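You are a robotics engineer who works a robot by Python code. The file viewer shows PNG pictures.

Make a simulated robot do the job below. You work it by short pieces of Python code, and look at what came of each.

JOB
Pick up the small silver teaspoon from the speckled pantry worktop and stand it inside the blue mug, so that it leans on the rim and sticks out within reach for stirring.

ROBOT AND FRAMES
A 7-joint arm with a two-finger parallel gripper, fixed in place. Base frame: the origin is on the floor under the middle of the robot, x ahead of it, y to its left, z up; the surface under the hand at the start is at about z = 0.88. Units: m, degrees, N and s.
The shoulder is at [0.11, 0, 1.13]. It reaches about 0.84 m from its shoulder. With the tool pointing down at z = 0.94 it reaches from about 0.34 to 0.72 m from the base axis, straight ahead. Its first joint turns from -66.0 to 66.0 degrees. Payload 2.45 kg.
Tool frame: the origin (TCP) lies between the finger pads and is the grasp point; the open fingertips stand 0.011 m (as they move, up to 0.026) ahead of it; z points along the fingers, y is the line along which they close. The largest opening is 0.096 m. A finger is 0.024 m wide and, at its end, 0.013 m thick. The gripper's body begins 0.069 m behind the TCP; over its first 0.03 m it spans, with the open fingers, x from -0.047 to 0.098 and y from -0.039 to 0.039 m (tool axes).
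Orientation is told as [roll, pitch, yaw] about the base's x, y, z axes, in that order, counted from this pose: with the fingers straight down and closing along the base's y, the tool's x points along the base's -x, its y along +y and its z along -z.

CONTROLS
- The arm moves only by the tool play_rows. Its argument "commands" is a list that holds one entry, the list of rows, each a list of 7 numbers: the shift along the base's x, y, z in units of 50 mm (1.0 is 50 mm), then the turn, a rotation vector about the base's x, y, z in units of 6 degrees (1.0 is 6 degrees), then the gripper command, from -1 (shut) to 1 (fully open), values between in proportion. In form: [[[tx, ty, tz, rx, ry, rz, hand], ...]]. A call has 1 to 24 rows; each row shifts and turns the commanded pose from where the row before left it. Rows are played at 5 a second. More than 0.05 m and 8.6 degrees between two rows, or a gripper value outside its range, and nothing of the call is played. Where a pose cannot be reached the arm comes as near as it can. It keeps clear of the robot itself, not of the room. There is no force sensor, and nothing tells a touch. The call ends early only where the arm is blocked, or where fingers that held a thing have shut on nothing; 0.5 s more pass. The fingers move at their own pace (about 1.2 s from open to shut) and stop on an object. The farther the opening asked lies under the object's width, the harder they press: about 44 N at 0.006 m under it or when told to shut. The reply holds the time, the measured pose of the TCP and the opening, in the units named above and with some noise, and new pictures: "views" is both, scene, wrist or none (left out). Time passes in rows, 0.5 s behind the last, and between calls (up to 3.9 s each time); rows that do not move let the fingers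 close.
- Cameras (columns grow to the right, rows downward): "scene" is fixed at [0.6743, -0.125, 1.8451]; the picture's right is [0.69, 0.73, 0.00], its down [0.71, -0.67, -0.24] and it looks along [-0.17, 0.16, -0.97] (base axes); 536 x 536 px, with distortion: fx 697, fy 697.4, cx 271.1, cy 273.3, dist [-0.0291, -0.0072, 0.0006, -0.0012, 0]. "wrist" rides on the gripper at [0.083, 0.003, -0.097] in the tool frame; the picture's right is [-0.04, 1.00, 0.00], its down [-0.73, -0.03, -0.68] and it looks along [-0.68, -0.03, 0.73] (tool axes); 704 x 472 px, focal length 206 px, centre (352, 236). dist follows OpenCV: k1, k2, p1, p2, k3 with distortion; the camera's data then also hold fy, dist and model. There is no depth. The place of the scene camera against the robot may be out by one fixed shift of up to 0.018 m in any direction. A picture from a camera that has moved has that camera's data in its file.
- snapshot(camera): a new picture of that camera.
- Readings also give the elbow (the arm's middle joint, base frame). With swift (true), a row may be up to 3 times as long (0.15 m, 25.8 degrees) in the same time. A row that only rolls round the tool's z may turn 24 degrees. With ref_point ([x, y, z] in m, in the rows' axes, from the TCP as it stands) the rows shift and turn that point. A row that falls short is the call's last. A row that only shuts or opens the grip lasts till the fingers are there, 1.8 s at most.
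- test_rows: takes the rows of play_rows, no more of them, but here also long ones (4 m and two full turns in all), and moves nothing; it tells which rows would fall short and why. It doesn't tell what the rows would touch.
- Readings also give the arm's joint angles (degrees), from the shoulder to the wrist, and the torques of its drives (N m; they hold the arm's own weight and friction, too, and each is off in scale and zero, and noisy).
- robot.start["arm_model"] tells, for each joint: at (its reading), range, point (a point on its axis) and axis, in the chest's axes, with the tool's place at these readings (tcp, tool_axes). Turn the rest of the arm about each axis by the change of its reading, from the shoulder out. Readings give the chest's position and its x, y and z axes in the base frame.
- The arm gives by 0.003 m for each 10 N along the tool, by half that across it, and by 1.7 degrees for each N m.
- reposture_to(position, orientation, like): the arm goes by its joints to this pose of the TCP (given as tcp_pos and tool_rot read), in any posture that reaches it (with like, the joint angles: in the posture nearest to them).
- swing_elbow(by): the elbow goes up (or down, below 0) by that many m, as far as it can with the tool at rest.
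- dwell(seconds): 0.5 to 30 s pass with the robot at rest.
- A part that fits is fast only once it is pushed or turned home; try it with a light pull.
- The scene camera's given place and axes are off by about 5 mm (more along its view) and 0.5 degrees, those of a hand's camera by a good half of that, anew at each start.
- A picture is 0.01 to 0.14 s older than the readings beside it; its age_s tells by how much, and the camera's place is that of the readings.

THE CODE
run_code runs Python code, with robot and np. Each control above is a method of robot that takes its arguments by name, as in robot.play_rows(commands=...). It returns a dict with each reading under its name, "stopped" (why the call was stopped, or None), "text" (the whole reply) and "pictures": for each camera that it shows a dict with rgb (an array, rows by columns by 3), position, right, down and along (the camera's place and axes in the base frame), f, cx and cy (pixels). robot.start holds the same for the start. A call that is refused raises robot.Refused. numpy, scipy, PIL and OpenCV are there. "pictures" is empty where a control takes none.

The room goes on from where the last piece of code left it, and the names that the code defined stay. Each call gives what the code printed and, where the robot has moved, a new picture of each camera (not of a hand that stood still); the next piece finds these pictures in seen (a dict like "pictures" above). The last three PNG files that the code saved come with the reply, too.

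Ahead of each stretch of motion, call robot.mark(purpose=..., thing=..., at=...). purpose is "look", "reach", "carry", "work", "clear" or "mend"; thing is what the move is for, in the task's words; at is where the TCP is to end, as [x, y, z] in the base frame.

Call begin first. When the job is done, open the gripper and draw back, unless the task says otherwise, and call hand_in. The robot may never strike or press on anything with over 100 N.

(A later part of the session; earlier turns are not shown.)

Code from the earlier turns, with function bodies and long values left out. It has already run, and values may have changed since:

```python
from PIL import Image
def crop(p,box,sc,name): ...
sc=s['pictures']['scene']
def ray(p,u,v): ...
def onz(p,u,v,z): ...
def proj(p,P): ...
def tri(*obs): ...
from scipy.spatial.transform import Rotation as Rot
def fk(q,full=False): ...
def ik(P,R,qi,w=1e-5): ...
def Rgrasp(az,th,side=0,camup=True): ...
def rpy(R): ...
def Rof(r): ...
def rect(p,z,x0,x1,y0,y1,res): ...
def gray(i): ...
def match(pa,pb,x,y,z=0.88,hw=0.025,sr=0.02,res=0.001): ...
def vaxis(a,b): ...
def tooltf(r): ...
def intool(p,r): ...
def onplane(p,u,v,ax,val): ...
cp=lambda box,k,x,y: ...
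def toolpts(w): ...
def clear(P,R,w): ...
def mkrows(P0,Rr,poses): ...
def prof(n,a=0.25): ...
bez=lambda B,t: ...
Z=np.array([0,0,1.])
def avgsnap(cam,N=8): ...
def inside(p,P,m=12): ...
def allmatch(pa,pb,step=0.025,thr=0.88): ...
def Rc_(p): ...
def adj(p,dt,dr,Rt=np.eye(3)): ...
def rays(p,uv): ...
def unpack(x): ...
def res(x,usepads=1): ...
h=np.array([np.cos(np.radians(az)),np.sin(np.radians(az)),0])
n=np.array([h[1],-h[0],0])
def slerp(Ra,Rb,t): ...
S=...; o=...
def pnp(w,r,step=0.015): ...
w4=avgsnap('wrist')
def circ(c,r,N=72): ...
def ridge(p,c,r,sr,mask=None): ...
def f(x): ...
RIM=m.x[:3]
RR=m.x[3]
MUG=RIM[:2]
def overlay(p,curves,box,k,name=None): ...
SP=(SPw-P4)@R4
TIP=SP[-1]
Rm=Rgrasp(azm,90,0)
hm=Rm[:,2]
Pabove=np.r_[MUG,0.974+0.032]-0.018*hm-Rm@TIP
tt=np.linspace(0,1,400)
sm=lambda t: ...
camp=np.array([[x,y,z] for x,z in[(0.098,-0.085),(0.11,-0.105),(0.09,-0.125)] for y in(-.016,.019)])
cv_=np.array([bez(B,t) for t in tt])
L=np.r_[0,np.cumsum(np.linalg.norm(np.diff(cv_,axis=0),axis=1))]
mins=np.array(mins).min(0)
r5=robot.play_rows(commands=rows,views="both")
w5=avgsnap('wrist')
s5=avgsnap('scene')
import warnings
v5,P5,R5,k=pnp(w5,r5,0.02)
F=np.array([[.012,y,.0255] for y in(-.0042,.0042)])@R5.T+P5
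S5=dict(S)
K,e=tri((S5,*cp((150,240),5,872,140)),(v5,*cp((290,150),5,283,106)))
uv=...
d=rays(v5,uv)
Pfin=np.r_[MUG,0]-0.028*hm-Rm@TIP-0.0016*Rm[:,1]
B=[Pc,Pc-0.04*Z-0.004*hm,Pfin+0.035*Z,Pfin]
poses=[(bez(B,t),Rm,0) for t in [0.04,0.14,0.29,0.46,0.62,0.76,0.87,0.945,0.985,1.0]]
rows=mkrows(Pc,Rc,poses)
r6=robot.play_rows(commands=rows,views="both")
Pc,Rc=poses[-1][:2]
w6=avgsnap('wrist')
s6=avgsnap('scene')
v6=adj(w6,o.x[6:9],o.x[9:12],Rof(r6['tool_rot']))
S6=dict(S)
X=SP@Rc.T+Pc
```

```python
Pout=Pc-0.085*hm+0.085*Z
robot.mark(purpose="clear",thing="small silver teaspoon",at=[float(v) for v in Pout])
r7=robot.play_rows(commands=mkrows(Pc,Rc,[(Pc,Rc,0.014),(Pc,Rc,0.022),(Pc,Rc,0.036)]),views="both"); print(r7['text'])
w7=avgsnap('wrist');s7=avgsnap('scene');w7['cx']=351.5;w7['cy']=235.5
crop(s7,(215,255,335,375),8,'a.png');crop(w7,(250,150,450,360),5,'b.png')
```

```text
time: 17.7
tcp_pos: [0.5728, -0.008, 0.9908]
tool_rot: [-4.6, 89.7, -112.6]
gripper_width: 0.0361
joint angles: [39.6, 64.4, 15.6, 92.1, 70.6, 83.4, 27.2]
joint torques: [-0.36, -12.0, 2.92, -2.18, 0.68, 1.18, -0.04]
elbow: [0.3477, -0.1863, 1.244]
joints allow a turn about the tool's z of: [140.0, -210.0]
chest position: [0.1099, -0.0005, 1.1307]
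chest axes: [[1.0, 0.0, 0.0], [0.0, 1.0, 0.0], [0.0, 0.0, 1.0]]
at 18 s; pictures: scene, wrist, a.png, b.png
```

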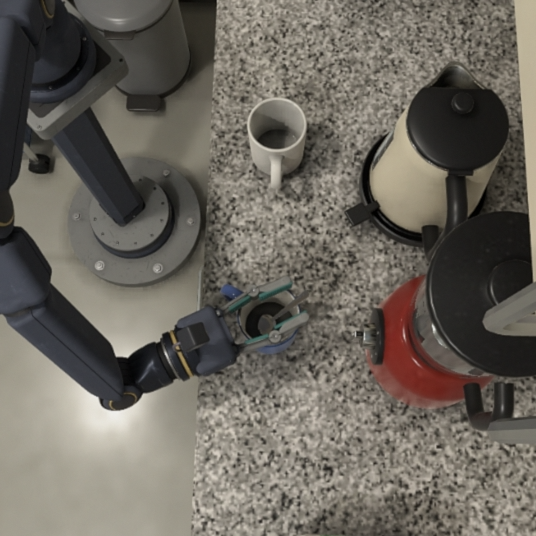

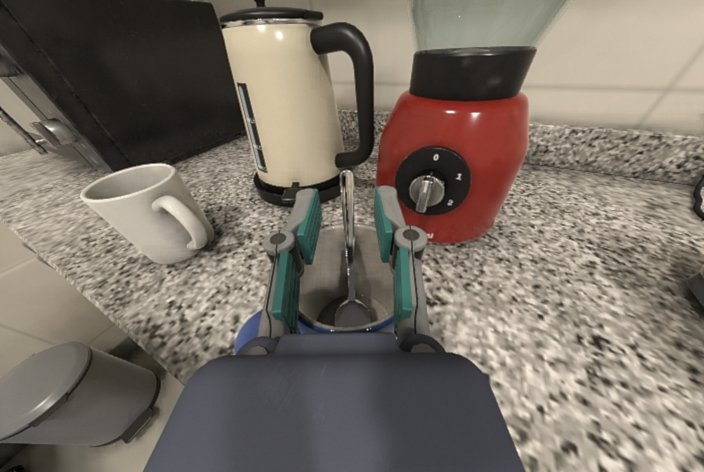

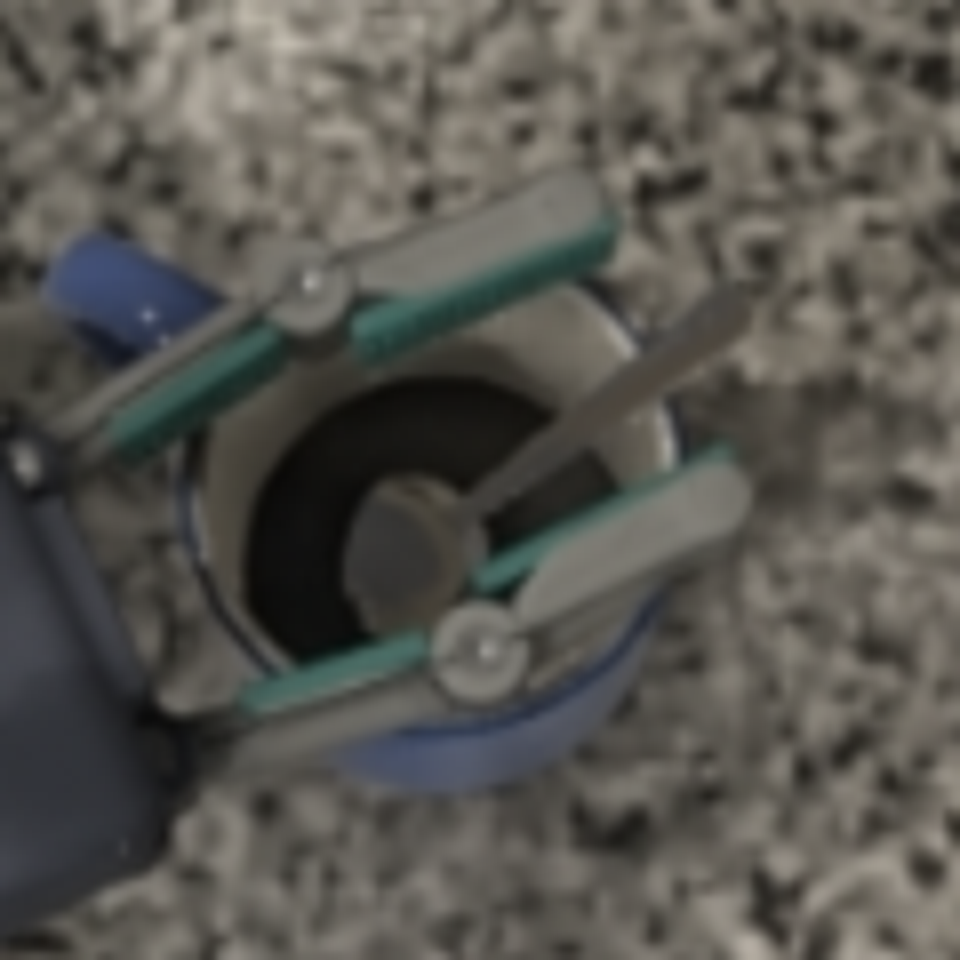

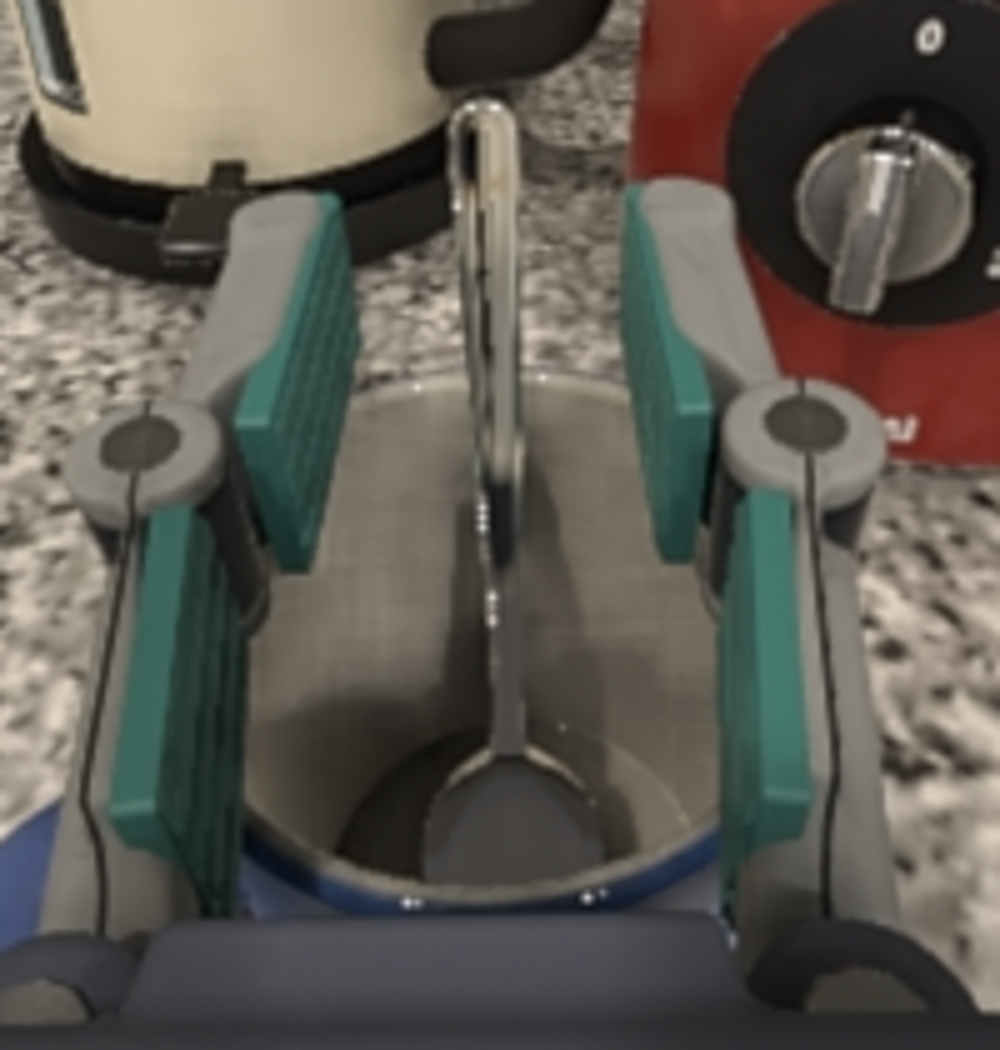

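```python
Pout=Pc-0.105*hm+0.095*Z
B=[Pc,Pc-0.015*hm+0.035*Z,Pout+0.045*hm-0.025*Z,Pout]
poses=[(bez(B,t),Rc,0.036+0.06*min(1,1.6*t)) for t in prof(9,0.35)]
rows=mkrows(Pc,Rc,poses)
t=robot.test_rows(commands=rows)['text'];print(t);assert 'every row' in t
robot.mark(purpose="clear",thing="small silver teaspoon",at=[float(v) for v in Pout])
r8=robot.play_rows(commands=rows,views="both"); print(r8['text'])
Pc,Rc=poses[-1][:2]
w8=avgsnap('wrist');s8=avgsnap('scene');w8['cx']=351.5;w8['cy']=235.5
crop(s8,(215,255,335,375),8,'a.png');crop(w8,(280,150,420,310),6,'b.png')
Image.fromarray(np.clip(np.abs(s8['rgb'].astype(int)-sc['rgb'])*3,0,255).astype(np.uint8)).resize((900,900)).save('c.png')
```

```text
every row is in reach
time: 20.0
tcp_pos: [0.5405, -0.1087, 1.0872]
tool_rot: [23.9, 89.7, -84.4]
gripper_width: 0.0958
joint angles: [49.6, 53.5, 12.9, 88.8, 65.0, 96.7, 38.9]
joint torques: [-0.12, -12.27, 2.46, -3.09, 1.02, 1.08, -0.02]
elbow: [0.2922, -0.2037, 1.2985]
joints allow a turn about the tool's z of: [130.0, -210.0]
chest position: [0.1099, -0.0005, 1.1307]
chest axes: [[1.0, 0.0, 0.0], [0.0, 1.0, 0.0], [0.0, 0.0, 1.0]]
at 20 s; pictures: scene, wrist, a.png, b.png, c.png
```

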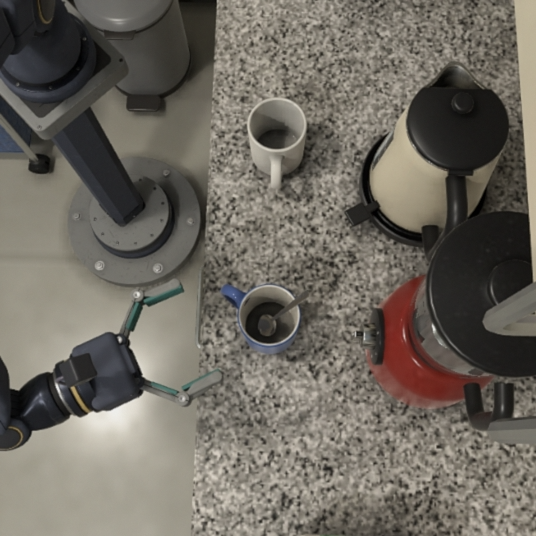

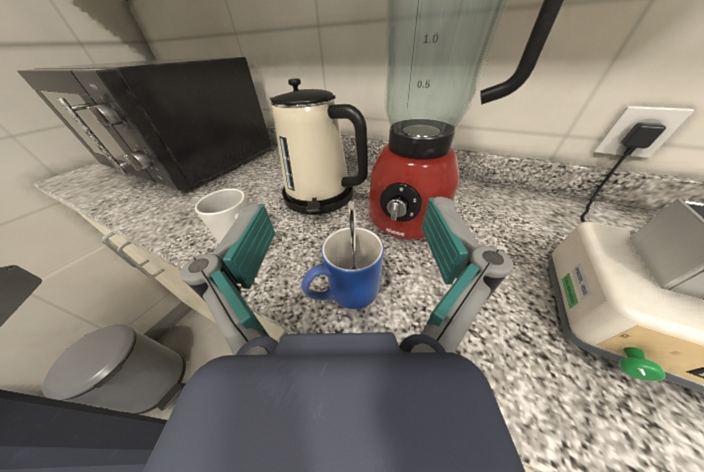

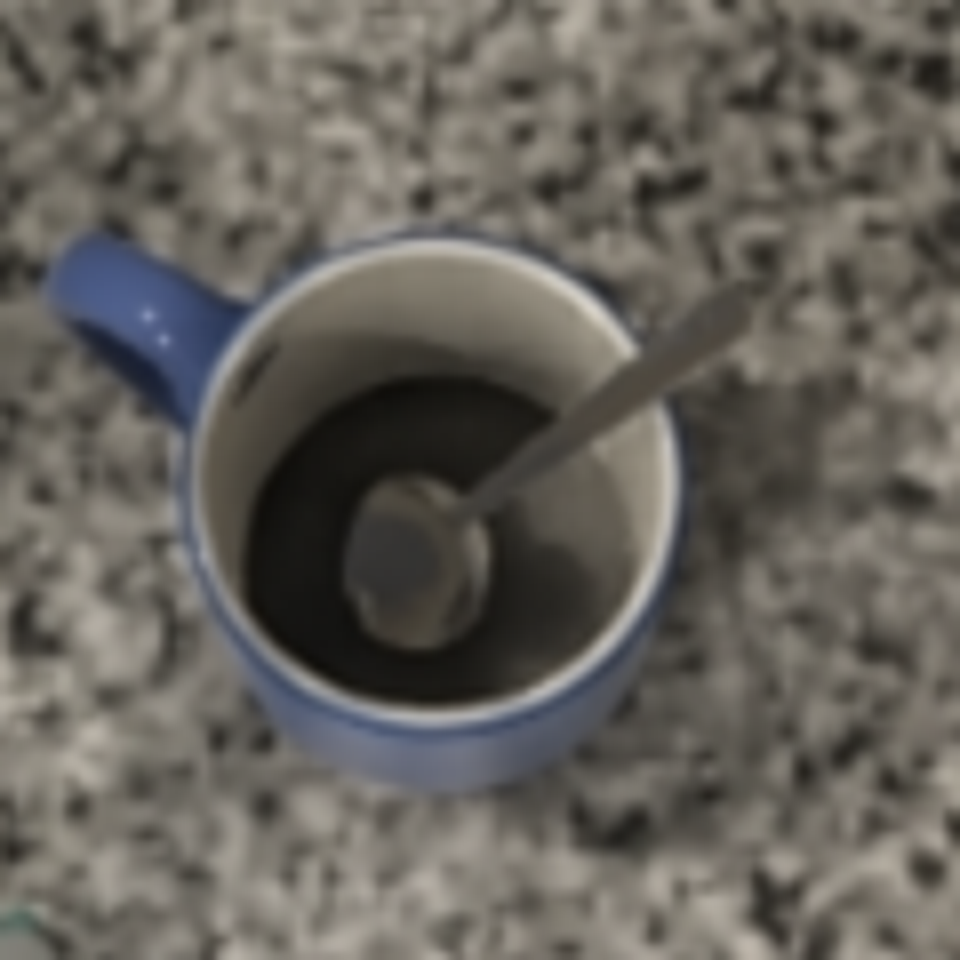

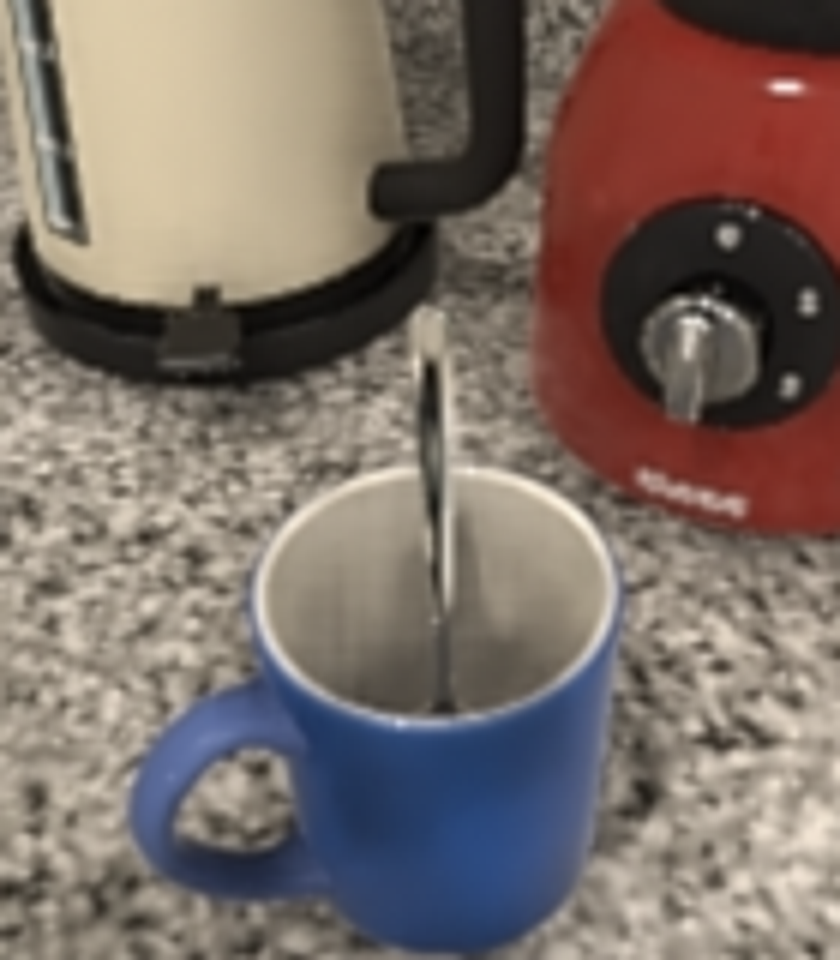

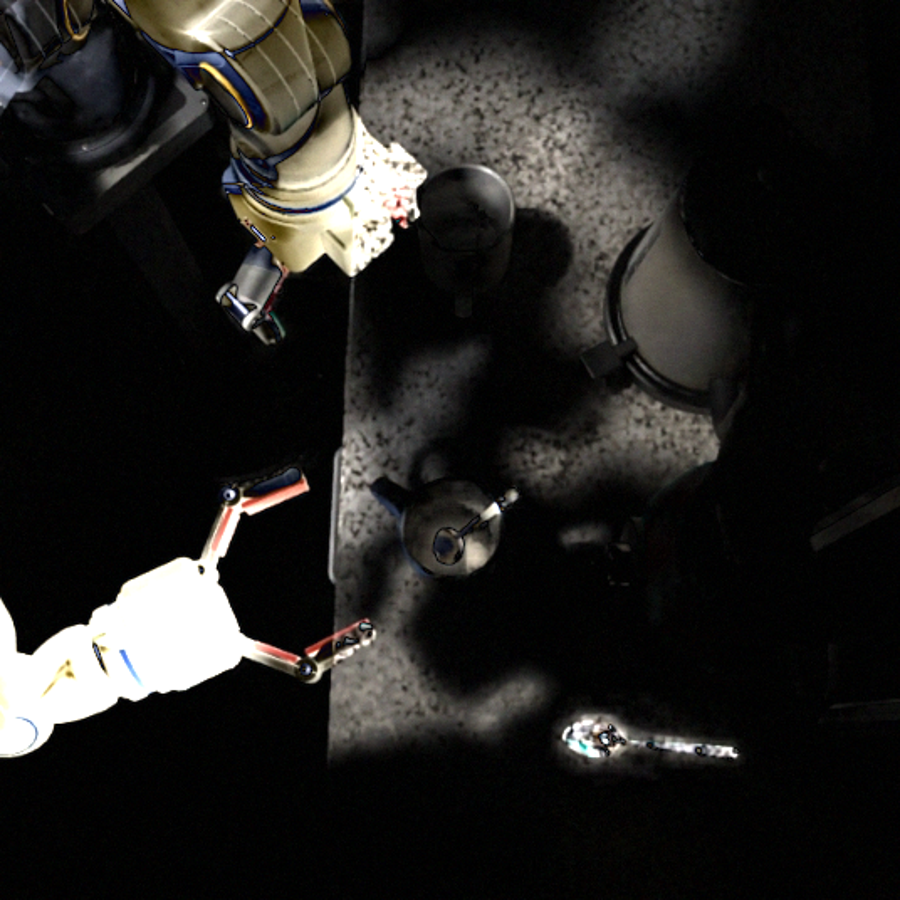

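```python
v8=adj(w8,o.x[6:9],o.x[9:12],Rof(r8['tool_rot']))
E,e=tri((S,*cp((215,255),8,750,288)),(v8,*cp((280,150),6,429,305)))
print(E,e,'above rim',E[2]-RIM[2],'length beyond rim',np.linalg.norm(E-(RIM+hm*RR)))
```

```text
[0.5858 0.0282 1.0085] [0.0003560765761139123, 0.0003560765761138277] above rim 0.033833350219940606 length beyond rim 0.03764342705514091
at 20 s; pictures: none, as the robot has not moved
```

Request:
hand_in()

```text
Handed in.
```

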